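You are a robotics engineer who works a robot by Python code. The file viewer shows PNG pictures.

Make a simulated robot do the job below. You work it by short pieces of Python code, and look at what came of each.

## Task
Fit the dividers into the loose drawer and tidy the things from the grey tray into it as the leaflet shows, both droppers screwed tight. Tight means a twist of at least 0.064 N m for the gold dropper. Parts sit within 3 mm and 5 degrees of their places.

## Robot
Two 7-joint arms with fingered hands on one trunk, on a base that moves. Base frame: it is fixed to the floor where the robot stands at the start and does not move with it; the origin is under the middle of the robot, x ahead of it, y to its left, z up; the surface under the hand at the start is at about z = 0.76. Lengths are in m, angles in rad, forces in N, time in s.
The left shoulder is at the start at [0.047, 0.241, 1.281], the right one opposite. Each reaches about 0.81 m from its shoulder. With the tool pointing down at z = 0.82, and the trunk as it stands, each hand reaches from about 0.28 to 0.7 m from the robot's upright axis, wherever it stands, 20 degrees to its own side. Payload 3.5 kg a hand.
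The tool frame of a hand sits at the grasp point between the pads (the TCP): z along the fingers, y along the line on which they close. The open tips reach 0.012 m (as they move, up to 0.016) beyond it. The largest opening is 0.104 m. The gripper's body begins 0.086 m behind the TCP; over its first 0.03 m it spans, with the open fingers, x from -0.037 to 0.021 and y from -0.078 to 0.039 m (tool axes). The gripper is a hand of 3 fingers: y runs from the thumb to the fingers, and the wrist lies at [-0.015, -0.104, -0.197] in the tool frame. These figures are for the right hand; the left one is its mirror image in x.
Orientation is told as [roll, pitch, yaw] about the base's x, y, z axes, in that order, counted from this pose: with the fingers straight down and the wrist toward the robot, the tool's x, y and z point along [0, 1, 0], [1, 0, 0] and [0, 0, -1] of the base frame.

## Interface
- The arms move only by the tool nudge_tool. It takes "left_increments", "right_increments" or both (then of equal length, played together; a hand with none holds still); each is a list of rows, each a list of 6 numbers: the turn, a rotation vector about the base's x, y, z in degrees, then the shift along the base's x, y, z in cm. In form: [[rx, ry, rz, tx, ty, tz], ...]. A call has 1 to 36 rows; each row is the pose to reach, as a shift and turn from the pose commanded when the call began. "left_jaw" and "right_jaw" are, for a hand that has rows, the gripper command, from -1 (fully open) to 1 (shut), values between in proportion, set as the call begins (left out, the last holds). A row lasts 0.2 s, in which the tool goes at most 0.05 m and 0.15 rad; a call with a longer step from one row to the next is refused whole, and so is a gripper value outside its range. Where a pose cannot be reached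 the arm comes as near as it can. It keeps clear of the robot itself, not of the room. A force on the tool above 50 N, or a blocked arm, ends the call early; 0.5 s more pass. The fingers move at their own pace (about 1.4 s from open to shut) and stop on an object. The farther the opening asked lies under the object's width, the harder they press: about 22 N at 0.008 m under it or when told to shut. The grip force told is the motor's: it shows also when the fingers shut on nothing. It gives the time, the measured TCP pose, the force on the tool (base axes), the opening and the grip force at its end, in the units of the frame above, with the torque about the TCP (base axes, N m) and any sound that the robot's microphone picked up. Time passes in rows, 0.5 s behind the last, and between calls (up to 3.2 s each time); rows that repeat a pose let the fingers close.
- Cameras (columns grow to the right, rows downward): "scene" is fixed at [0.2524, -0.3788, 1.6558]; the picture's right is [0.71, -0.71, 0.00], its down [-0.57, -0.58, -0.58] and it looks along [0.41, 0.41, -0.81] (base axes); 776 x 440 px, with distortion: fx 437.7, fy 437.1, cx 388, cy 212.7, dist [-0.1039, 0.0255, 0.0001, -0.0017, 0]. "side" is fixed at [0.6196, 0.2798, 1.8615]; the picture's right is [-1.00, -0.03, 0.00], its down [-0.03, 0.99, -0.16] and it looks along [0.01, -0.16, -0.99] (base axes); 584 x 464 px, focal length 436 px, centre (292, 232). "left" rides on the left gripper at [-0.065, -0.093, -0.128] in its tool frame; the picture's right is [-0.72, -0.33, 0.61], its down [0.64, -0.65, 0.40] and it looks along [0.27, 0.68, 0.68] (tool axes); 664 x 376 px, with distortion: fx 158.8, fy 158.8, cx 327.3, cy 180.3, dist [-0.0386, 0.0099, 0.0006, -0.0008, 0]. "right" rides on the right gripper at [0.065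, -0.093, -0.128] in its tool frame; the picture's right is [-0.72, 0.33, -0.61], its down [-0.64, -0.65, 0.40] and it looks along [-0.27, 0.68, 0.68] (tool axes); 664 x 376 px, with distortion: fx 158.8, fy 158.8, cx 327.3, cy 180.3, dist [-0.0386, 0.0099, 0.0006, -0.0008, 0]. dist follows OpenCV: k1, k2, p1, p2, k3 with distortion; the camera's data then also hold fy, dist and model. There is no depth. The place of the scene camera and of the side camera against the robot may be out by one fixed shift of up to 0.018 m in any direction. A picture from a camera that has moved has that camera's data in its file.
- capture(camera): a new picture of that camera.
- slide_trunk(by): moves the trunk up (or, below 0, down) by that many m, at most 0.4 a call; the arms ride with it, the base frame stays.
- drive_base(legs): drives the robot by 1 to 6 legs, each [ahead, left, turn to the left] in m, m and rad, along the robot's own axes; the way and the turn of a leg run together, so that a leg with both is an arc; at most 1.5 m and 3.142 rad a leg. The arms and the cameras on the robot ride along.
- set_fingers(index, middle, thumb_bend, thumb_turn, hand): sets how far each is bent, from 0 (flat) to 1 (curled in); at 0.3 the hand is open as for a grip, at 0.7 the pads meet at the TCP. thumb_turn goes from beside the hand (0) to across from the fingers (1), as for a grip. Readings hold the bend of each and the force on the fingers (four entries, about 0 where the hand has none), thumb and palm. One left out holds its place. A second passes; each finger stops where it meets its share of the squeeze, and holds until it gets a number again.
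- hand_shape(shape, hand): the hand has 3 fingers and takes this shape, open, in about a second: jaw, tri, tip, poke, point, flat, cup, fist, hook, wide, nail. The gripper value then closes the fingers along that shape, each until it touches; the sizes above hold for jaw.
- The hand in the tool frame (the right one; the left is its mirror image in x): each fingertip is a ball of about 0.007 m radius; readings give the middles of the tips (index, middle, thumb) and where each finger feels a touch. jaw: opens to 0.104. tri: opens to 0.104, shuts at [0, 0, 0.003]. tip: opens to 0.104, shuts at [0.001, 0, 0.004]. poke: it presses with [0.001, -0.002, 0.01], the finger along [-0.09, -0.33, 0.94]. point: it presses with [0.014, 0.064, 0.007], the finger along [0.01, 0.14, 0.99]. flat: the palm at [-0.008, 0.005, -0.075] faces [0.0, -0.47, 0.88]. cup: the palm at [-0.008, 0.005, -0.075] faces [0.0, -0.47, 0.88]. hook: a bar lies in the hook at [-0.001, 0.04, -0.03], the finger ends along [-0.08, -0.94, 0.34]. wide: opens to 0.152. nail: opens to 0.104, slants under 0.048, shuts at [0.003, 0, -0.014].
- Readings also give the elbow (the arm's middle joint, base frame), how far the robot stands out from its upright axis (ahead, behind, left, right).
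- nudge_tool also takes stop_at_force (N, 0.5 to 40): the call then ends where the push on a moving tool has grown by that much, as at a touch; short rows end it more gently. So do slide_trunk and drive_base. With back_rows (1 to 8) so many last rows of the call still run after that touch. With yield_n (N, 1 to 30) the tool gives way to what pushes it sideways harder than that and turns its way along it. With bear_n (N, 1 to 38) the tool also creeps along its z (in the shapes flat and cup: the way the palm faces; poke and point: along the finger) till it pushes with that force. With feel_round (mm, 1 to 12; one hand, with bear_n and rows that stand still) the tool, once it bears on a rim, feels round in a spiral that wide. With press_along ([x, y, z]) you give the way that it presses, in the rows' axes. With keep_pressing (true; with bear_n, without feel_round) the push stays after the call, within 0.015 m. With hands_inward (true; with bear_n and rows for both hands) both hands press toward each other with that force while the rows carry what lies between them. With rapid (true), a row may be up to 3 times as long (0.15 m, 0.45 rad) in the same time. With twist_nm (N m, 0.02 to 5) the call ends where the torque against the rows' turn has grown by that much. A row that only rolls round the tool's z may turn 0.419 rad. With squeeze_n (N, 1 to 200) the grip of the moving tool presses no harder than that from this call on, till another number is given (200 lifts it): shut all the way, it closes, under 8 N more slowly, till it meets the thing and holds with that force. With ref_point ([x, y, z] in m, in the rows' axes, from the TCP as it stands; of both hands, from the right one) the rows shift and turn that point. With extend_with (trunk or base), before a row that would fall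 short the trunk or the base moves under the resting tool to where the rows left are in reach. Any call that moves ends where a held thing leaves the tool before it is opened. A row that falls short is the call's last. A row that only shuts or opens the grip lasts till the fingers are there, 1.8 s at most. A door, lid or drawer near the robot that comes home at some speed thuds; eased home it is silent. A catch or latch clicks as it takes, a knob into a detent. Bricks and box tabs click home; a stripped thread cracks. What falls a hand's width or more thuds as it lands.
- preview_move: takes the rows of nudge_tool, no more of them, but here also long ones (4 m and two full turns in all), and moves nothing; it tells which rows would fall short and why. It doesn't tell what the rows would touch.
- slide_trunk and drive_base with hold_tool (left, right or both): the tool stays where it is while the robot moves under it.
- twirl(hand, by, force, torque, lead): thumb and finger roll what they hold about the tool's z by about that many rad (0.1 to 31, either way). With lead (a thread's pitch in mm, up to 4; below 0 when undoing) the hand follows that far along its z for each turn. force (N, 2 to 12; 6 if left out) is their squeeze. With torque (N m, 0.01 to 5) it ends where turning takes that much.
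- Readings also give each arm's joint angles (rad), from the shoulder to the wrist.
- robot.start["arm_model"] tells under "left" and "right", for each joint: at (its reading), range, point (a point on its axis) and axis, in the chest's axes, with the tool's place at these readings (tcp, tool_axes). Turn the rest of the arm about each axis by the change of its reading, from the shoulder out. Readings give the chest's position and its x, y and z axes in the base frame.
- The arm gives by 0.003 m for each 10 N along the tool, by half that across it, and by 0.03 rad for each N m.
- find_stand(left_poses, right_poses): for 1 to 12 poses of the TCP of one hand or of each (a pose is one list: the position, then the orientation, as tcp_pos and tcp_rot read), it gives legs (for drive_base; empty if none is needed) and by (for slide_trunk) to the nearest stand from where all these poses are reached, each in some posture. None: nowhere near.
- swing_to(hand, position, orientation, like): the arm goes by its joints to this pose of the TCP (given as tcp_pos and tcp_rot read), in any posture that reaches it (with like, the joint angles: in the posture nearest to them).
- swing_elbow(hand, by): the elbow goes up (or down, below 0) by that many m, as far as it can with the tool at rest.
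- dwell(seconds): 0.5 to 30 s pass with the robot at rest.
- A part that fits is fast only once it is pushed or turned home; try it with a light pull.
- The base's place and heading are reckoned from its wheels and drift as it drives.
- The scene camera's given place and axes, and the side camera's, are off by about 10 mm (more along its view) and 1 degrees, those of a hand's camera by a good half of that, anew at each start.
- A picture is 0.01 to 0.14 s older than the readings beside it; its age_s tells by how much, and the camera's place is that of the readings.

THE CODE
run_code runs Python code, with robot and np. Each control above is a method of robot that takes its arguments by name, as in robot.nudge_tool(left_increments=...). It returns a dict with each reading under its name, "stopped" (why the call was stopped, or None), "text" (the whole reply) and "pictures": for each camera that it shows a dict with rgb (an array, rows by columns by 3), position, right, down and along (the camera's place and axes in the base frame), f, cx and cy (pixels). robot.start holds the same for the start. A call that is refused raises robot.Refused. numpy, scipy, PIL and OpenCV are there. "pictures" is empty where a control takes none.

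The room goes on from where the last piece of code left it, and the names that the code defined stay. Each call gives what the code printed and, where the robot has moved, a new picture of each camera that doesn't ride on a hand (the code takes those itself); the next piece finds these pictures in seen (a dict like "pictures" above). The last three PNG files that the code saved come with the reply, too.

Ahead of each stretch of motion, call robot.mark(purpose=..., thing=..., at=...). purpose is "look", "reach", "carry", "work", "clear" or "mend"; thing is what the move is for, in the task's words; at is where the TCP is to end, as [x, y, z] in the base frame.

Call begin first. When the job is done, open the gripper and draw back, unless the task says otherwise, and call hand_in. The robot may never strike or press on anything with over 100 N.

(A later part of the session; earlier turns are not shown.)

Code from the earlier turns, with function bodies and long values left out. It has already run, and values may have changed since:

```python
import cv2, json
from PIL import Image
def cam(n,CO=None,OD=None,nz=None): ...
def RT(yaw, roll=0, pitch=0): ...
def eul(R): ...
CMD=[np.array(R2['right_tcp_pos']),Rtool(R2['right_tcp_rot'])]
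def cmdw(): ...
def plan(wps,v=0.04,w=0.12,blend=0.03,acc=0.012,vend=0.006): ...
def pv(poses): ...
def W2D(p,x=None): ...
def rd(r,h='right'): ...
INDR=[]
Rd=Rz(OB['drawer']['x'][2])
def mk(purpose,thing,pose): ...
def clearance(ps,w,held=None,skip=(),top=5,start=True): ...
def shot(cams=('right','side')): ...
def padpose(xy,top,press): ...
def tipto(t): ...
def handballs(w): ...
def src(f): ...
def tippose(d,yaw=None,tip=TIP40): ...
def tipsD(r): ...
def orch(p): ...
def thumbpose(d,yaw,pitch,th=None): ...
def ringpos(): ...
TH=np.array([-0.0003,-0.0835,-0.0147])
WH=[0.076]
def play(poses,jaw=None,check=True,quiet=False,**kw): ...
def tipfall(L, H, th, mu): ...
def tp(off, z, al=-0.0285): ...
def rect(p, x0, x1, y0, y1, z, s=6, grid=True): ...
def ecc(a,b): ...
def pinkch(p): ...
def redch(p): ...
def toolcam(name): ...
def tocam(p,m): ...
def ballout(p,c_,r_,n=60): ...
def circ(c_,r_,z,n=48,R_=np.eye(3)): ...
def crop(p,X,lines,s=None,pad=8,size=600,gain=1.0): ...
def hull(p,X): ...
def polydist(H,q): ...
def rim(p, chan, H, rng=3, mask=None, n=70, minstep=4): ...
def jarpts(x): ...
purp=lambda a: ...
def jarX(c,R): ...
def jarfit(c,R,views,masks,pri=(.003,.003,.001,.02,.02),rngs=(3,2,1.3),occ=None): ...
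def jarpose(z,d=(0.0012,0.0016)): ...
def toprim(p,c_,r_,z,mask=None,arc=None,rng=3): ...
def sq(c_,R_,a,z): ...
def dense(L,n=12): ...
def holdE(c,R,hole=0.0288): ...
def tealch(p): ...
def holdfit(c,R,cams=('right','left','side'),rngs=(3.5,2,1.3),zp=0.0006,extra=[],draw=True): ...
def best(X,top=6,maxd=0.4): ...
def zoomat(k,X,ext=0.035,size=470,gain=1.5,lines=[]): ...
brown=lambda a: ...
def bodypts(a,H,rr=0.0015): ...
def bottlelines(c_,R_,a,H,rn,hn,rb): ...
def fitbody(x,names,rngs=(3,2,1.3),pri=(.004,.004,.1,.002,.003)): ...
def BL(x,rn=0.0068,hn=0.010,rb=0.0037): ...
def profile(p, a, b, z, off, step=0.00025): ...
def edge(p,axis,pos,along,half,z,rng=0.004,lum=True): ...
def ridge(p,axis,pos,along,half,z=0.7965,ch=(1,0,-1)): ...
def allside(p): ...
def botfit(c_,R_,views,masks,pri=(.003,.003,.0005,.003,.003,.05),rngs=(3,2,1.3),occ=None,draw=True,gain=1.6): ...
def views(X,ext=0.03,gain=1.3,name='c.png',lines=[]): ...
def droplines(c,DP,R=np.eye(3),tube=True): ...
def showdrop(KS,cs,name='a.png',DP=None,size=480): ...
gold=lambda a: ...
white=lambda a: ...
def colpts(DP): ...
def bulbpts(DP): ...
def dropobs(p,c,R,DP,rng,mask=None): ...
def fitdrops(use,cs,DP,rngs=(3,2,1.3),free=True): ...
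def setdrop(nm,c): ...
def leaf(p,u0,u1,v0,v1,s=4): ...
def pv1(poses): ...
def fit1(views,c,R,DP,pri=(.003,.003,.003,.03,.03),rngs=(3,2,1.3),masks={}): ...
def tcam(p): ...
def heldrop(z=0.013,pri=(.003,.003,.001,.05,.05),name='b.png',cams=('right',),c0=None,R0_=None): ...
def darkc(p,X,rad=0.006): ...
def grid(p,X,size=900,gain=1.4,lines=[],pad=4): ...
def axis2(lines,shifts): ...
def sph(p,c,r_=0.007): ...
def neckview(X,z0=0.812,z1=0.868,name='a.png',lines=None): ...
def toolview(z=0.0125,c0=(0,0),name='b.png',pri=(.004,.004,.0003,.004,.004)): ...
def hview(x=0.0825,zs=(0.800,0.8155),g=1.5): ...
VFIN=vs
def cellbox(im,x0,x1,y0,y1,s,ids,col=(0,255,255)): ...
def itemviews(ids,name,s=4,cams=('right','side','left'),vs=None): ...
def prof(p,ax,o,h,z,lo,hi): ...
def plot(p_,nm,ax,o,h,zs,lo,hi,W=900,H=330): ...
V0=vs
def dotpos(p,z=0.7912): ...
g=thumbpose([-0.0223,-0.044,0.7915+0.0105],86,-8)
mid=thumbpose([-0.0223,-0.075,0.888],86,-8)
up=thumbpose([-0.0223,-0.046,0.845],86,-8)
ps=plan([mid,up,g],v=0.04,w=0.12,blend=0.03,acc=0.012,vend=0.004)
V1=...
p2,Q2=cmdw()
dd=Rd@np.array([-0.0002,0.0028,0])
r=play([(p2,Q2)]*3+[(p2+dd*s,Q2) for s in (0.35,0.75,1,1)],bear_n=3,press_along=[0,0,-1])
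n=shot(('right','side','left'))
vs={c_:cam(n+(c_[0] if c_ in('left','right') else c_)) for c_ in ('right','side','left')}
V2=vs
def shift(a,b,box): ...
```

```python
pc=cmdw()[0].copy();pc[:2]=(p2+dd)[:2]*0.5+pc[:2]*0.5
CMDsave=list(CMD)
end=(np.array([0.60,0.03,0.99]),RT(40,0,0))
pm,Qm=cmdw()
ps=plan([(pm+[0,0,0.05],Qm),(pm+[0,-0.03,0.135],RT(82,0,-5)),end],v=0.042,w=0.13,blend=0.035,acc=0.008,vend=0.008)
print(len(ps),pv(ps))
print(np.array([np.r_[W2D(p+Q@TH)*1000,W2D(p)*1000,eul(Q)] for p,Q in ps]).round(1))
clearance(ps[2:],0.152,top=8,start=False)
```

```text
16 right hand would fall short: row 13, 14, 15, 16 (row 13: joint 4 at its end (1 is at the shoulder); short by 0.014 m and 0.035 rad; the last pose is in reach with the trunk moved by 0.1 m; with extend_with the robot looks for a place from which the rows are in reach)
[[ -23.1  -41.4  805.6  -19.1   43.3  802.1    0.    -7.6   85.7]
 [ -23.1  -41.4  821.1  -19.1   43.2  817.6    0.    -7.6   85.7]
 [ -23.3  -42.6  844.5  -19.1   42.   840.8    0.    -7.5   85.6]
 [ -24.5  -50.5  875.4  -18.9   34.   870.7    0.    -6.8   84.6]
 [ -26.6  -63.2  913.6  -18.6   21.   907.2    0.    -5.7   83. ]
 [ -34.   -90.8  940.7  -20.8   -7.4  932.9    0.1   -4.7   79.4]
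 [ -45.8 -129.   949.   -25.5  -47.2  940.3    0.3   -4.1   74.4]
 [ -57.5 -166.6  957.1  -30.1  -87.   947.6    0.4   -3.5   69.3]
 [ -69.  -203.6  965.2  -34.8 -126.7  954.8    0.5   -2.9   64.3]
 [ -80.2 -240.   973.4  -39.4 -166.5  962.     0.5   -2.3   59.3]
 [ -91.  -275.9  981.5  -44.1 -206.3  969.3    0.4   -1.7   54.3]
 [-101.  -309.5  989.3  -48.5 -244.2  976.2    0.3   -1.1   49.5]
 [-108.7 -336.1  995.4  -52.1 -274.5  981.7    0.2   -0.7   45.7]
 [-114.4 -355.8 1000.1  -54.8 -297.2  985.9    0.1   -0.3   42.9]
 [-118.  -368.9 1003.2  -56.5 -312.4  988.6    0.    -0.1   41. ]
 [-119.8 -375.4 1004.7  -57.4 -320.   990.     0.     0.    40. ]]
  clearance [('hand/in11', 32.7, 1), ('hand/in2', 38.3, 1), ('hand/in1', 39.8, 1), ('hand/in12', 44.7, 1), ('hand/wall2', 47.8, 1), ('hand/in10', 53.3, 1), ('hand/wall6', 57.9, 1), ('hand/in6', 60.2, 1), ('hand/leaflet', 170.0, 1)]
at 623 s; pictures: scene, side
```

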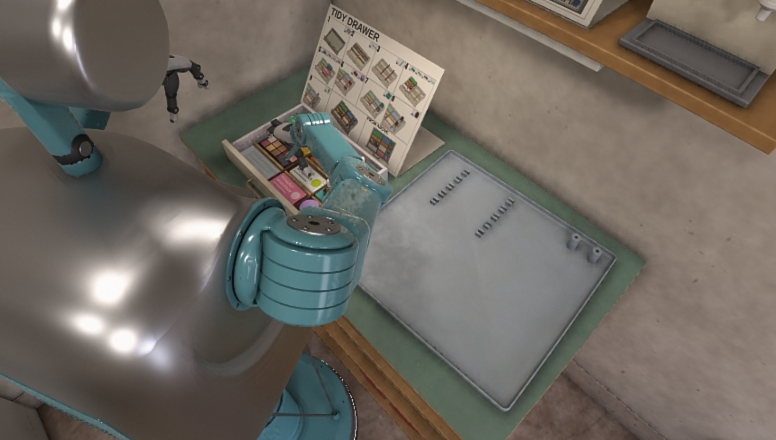

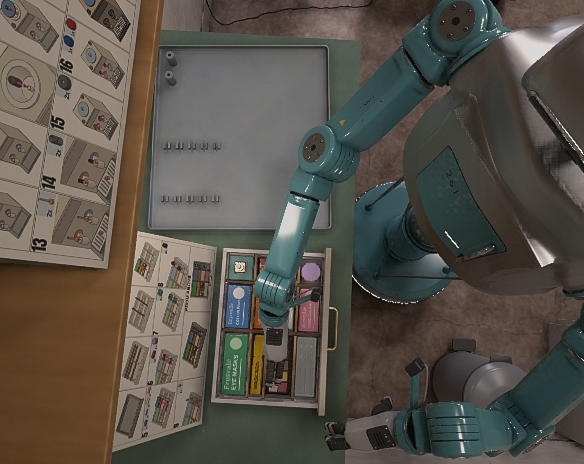

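```python
end=(np.array([0.675,0.05,0.96]),RT(42,0,0))
ps=plan([(pm+[0,0,0.05],Qm),(pm+[0.003,-0.03,0.135],RT(82,0,-5)),end],v=0.042,w=0.13,blend=0.035,acc=0.008,vend=0.008)
t=pv(ps);print(len(ps),t)
clearance(ps[2:],0.152,top=10,start=False)
if 'every row' in t:
    mk('clear','tissues',end)
    r=play(ps,jaw=0.152)
    n=shot(('right','side','left','scene'));vs={c_:cam(n+(c_[0] if c_ in('left','right') else c_)) for c_ in ('right','side','left')};V3=vs
    print('left dot',shift(V1['left'],V3['left'],(-0.042,0.004,-0.096,-0.056)),'side',shift(V0['side'],V3['side'],(-0.052,0.004,-0.075,0.012)))
    Image.fromarray(np.asarray(vs['right']['rgb']).astype(np.uint8)).resize((1328,752),Image.LANCZOS).save('r.png')
    x0,x1,y0,y1=-0.135,0.13,-0.18,0.18
    Image.fromarray(cellbox(np.clip(rect(vs['side'],x0,x1,y0,y1,0.790,s=4)*1.3,0,255).astype(np.uint8),x0,x1,y0,y1,4,list(range(5,17)))).save('s.png')
    itemviews([11],'t.png',s=5,vs=vs)
```

```text
16 every row is in reach
  clearance [('hand/in11', 29.7, 1), ('hand/in2', 36.3, 1), ('hand/in1', 37.4, 1), ('hand/in12', 43.2, 1), ('hand/wall2', 45.5, 1), ('hand/in10', 51.0, 1), ('hand/wall6', 55.1, 1), ('hand/in6', 57.3, 1), ('hand/in3', 58.1, 1), ('hand/in7', 58.6, 1), ('hand/leaflet', 144.4, 11)]
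t 626.8 stop None | W [0.6755 0.051  0.9579] rot [ 0.34 -0.4  42.05] F [0.3, -0.1, 0.2]  M [-0.01, 0.01, 0.0] w 0.1517 g 0.1
   tips [[0.0056, 0.0825, -0.0143], [-0.0113, 0.0825, -0.0133], [0.0001, -0.0834, -0.015]] ff [0.1, 0.0, 0.1, 0.1, 0.1, 0.0] touch [None, None, None]
   elbow [0.5856, -0.3068, 1.1153] q [0.817, 1.073, -0.92, 2.358, 0.71, -1.302, 0.892]
   rows 16 err mm [ 0.5  1.  -2.1] deg [ 0.52 -0.07  0.05]
left dot (-0.5, 2.375, 0.993) side (-0.125, 2.25, 0.983)
at 627 s; pictures: scene, side, r.png, s.png, t.png
```

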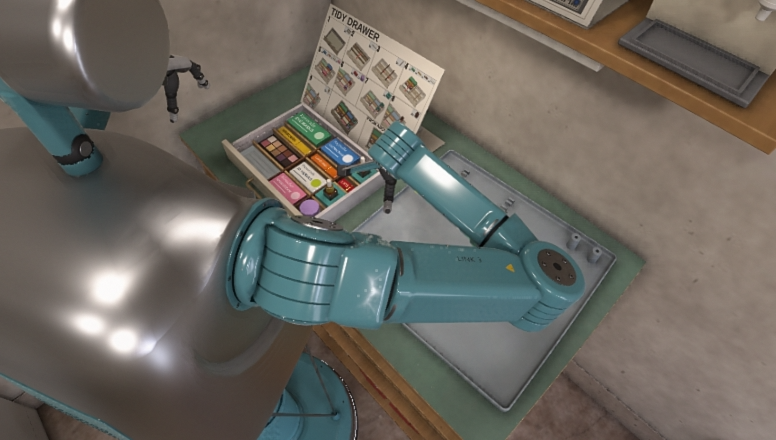

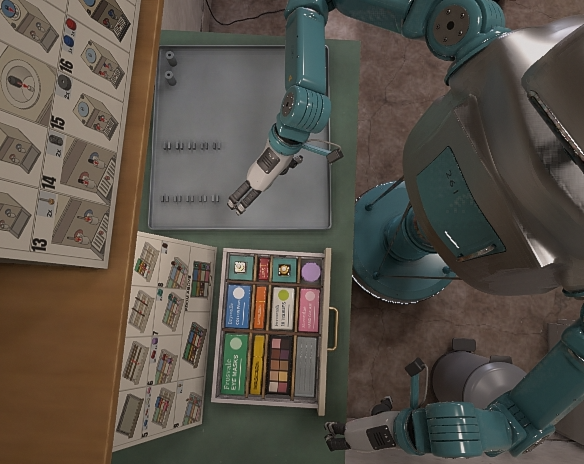

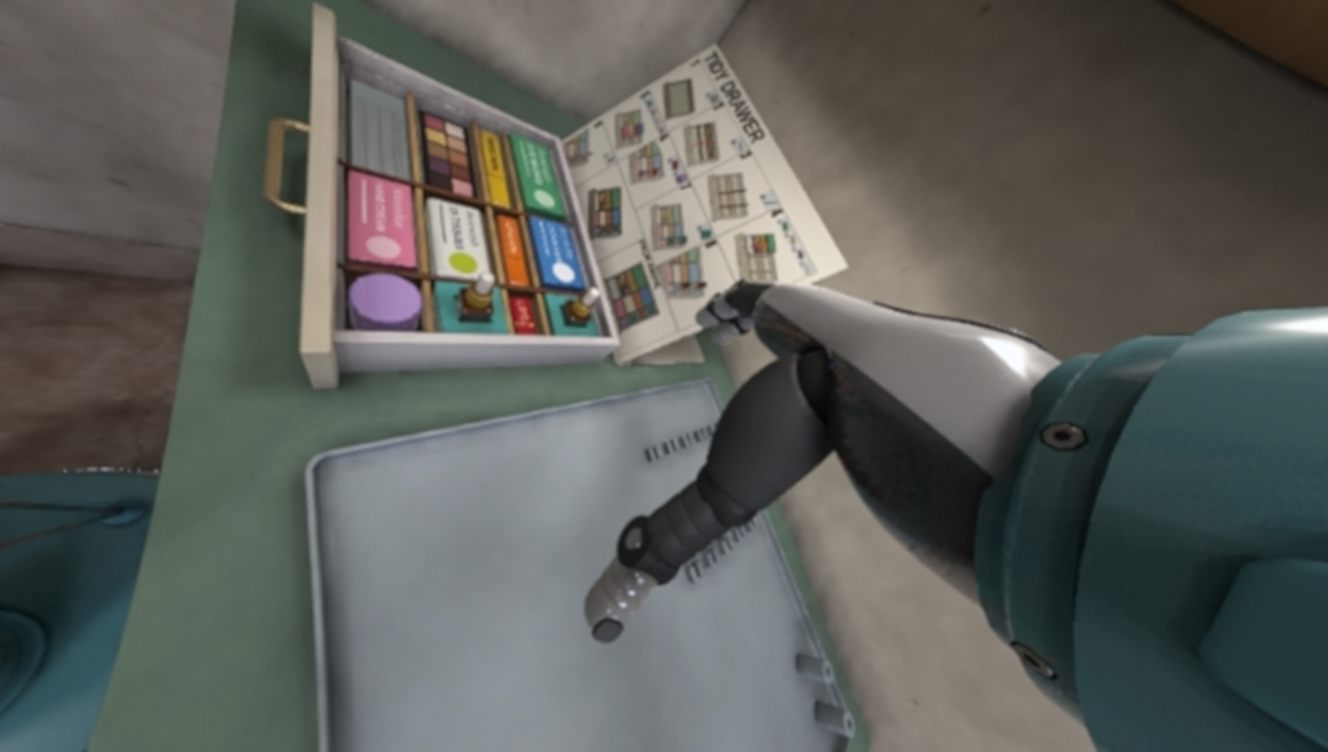

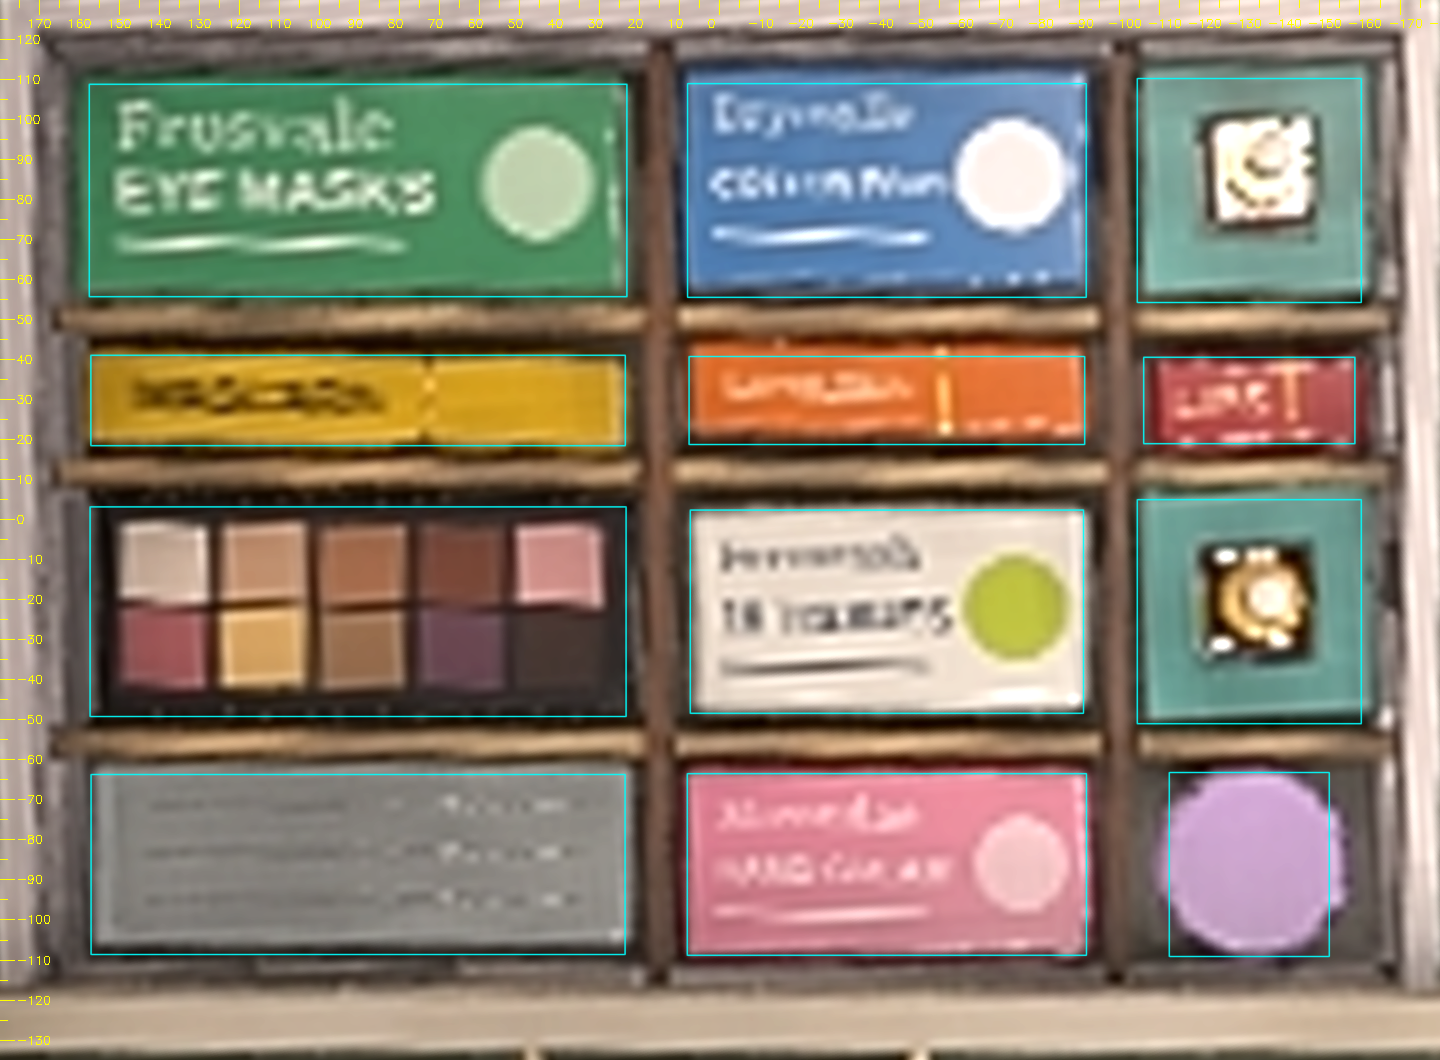

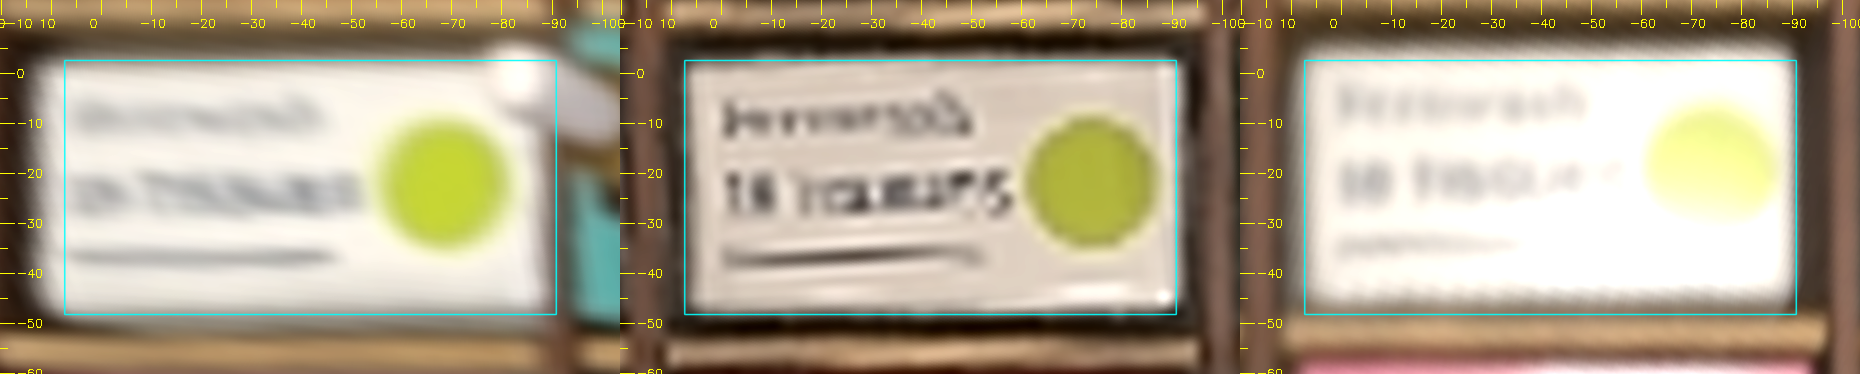

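```python
itemviews([5,9,10,12],'a.png',s=3,cams=('side','left'),vs=V3)
itemviews([13,14,15,16],'b.png',s=4,cams=('side','left'),vs=V3)
print({i:(np.round(np.array(INDR[i][2])*1000,1)) for i in range(5,17)})
```

```text
{5: array([ 53.1, 134.4,  33.5]), 6: array([ 22.6, 133.6,  20.2]), 7: array([ 52.4, 134. ,  16. ]), 8: array([ 45. , 133.5,  18. ]), 9: array([53.4, 99.6, 32.1]), 10: array([22. , 98.9, 19.7]), 11: array([50.8, 98.3, 22. ]), 12: array([45.4, 99.8, 27.7]), 13: array([21.6, 52.8, 20.8]), 14: array([46., 40., 38.]), 15: array([56. , 56. , 30.3]), 16: array([56. , 56. , 30.3])}
at 627 s; pictures: a.png, b.png
```

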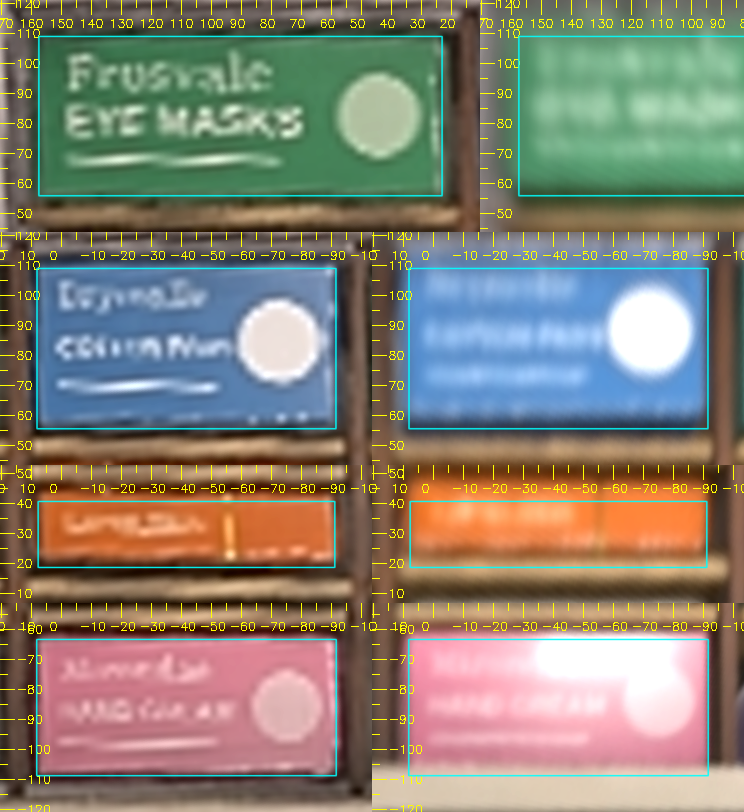

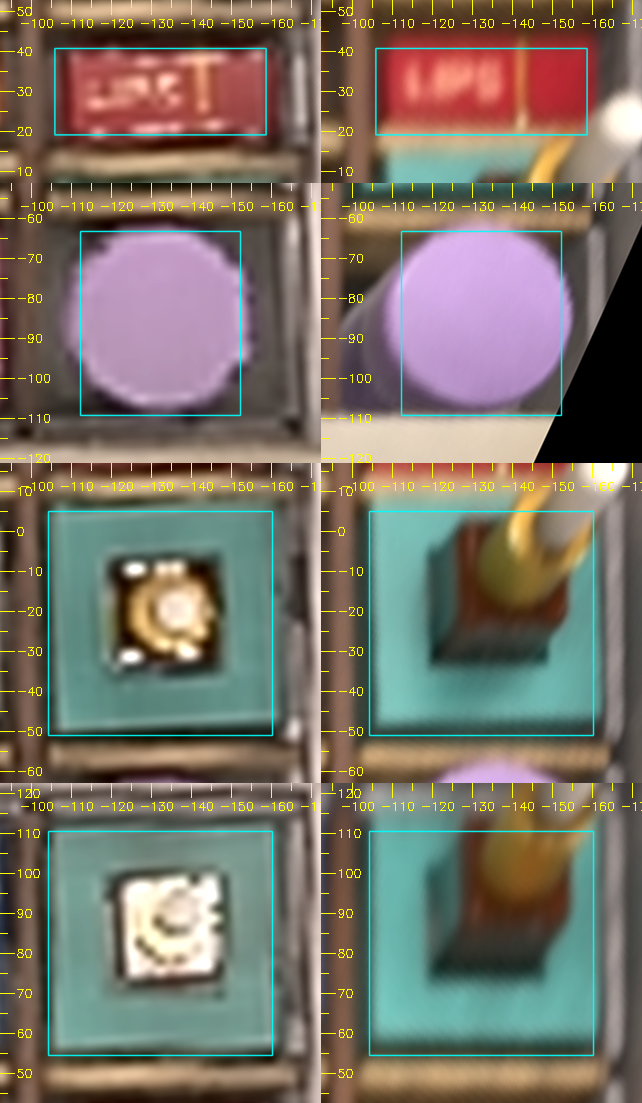

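```python
print(INDR[13])
for k in ('side','left'):
    for lab,o,z in (('lips',0.030,0.7900),('lips hi',0.036,0.7900),('h2',0.000,0.7995),('h0',0.105,0.7995)):
        t,I=prof(V3[k],1,o,0.002,z,-0.172,-0.094)
        ch=(I[:,0]-I[:,1]) if 'lips' in lab else (I[:,1]-I[:,0])
        lo=np.percentile(ch,8);hi=np.median(ch[(t>-150)&(t<-115)]);m=np.where(ch>(lo+hi)/2)[0]
        # longest run
        runs=np.split(m,np.where(np.diff(m)>12)[0]+1);m=max(runs,key=len)
        print(k,lab,t[m[0]].round(1),t[m[-1]].round(1),'mid',((t[m[0]]+t[m[-1]])/2).round(1),'len',(t[m[-1]]-t[m[0]]).round(1))
x0,x1,y0,y1=-0.005,0.065,-0.178,-0.09
Image.fromarray(np.hstack([cellbox(np.clip(rect(p,x0,x1,y0,y1,0.7900,s=7)*1.3,0,255).astype(np.uint8),x0,x1,y0,y1,7,[13]) for p in (V3['side'],V3['left'],VFIN['right'])])).save('b.png')
```

```text
(array([ 0.0295, -0.1328,  0.78  ]), array([[1., 0., 0.],
       [0., 1., 0.],
       [0., 0., 1.]]), array([0.0216, 0.0528, 0.0208]))
side lips -160.8 -107.4 mid -134.1 len 53.4
side lips hi -160.8 -107.8 mid -134.3 len 53.0
side h2 -161.4 -104.2 mid -132.8 len 57.2
side h0 -162.4 -104.2 mid -133.3 len 58.2
left lips -160.6 -106.8 mid -133.7 len 53.8
left lips hi -160.6 -106.8 mid -133.7 len 53.8
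left h2 -128.0 -99.6 mid -113.8 len 28.4
left h0 -139.8 -94.2 mid -117.0 len 45.6
at 627 s; pictures: b.png
```

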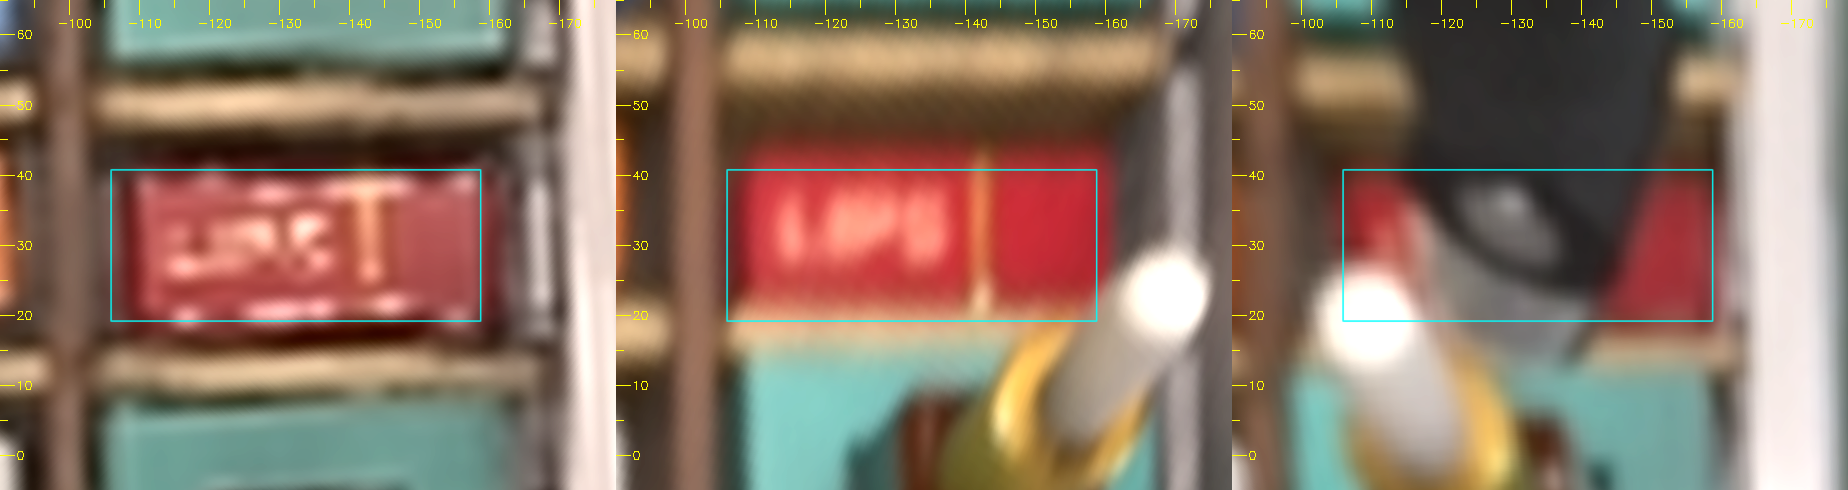

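Request:
hand_in()

```text
Handed in.
```

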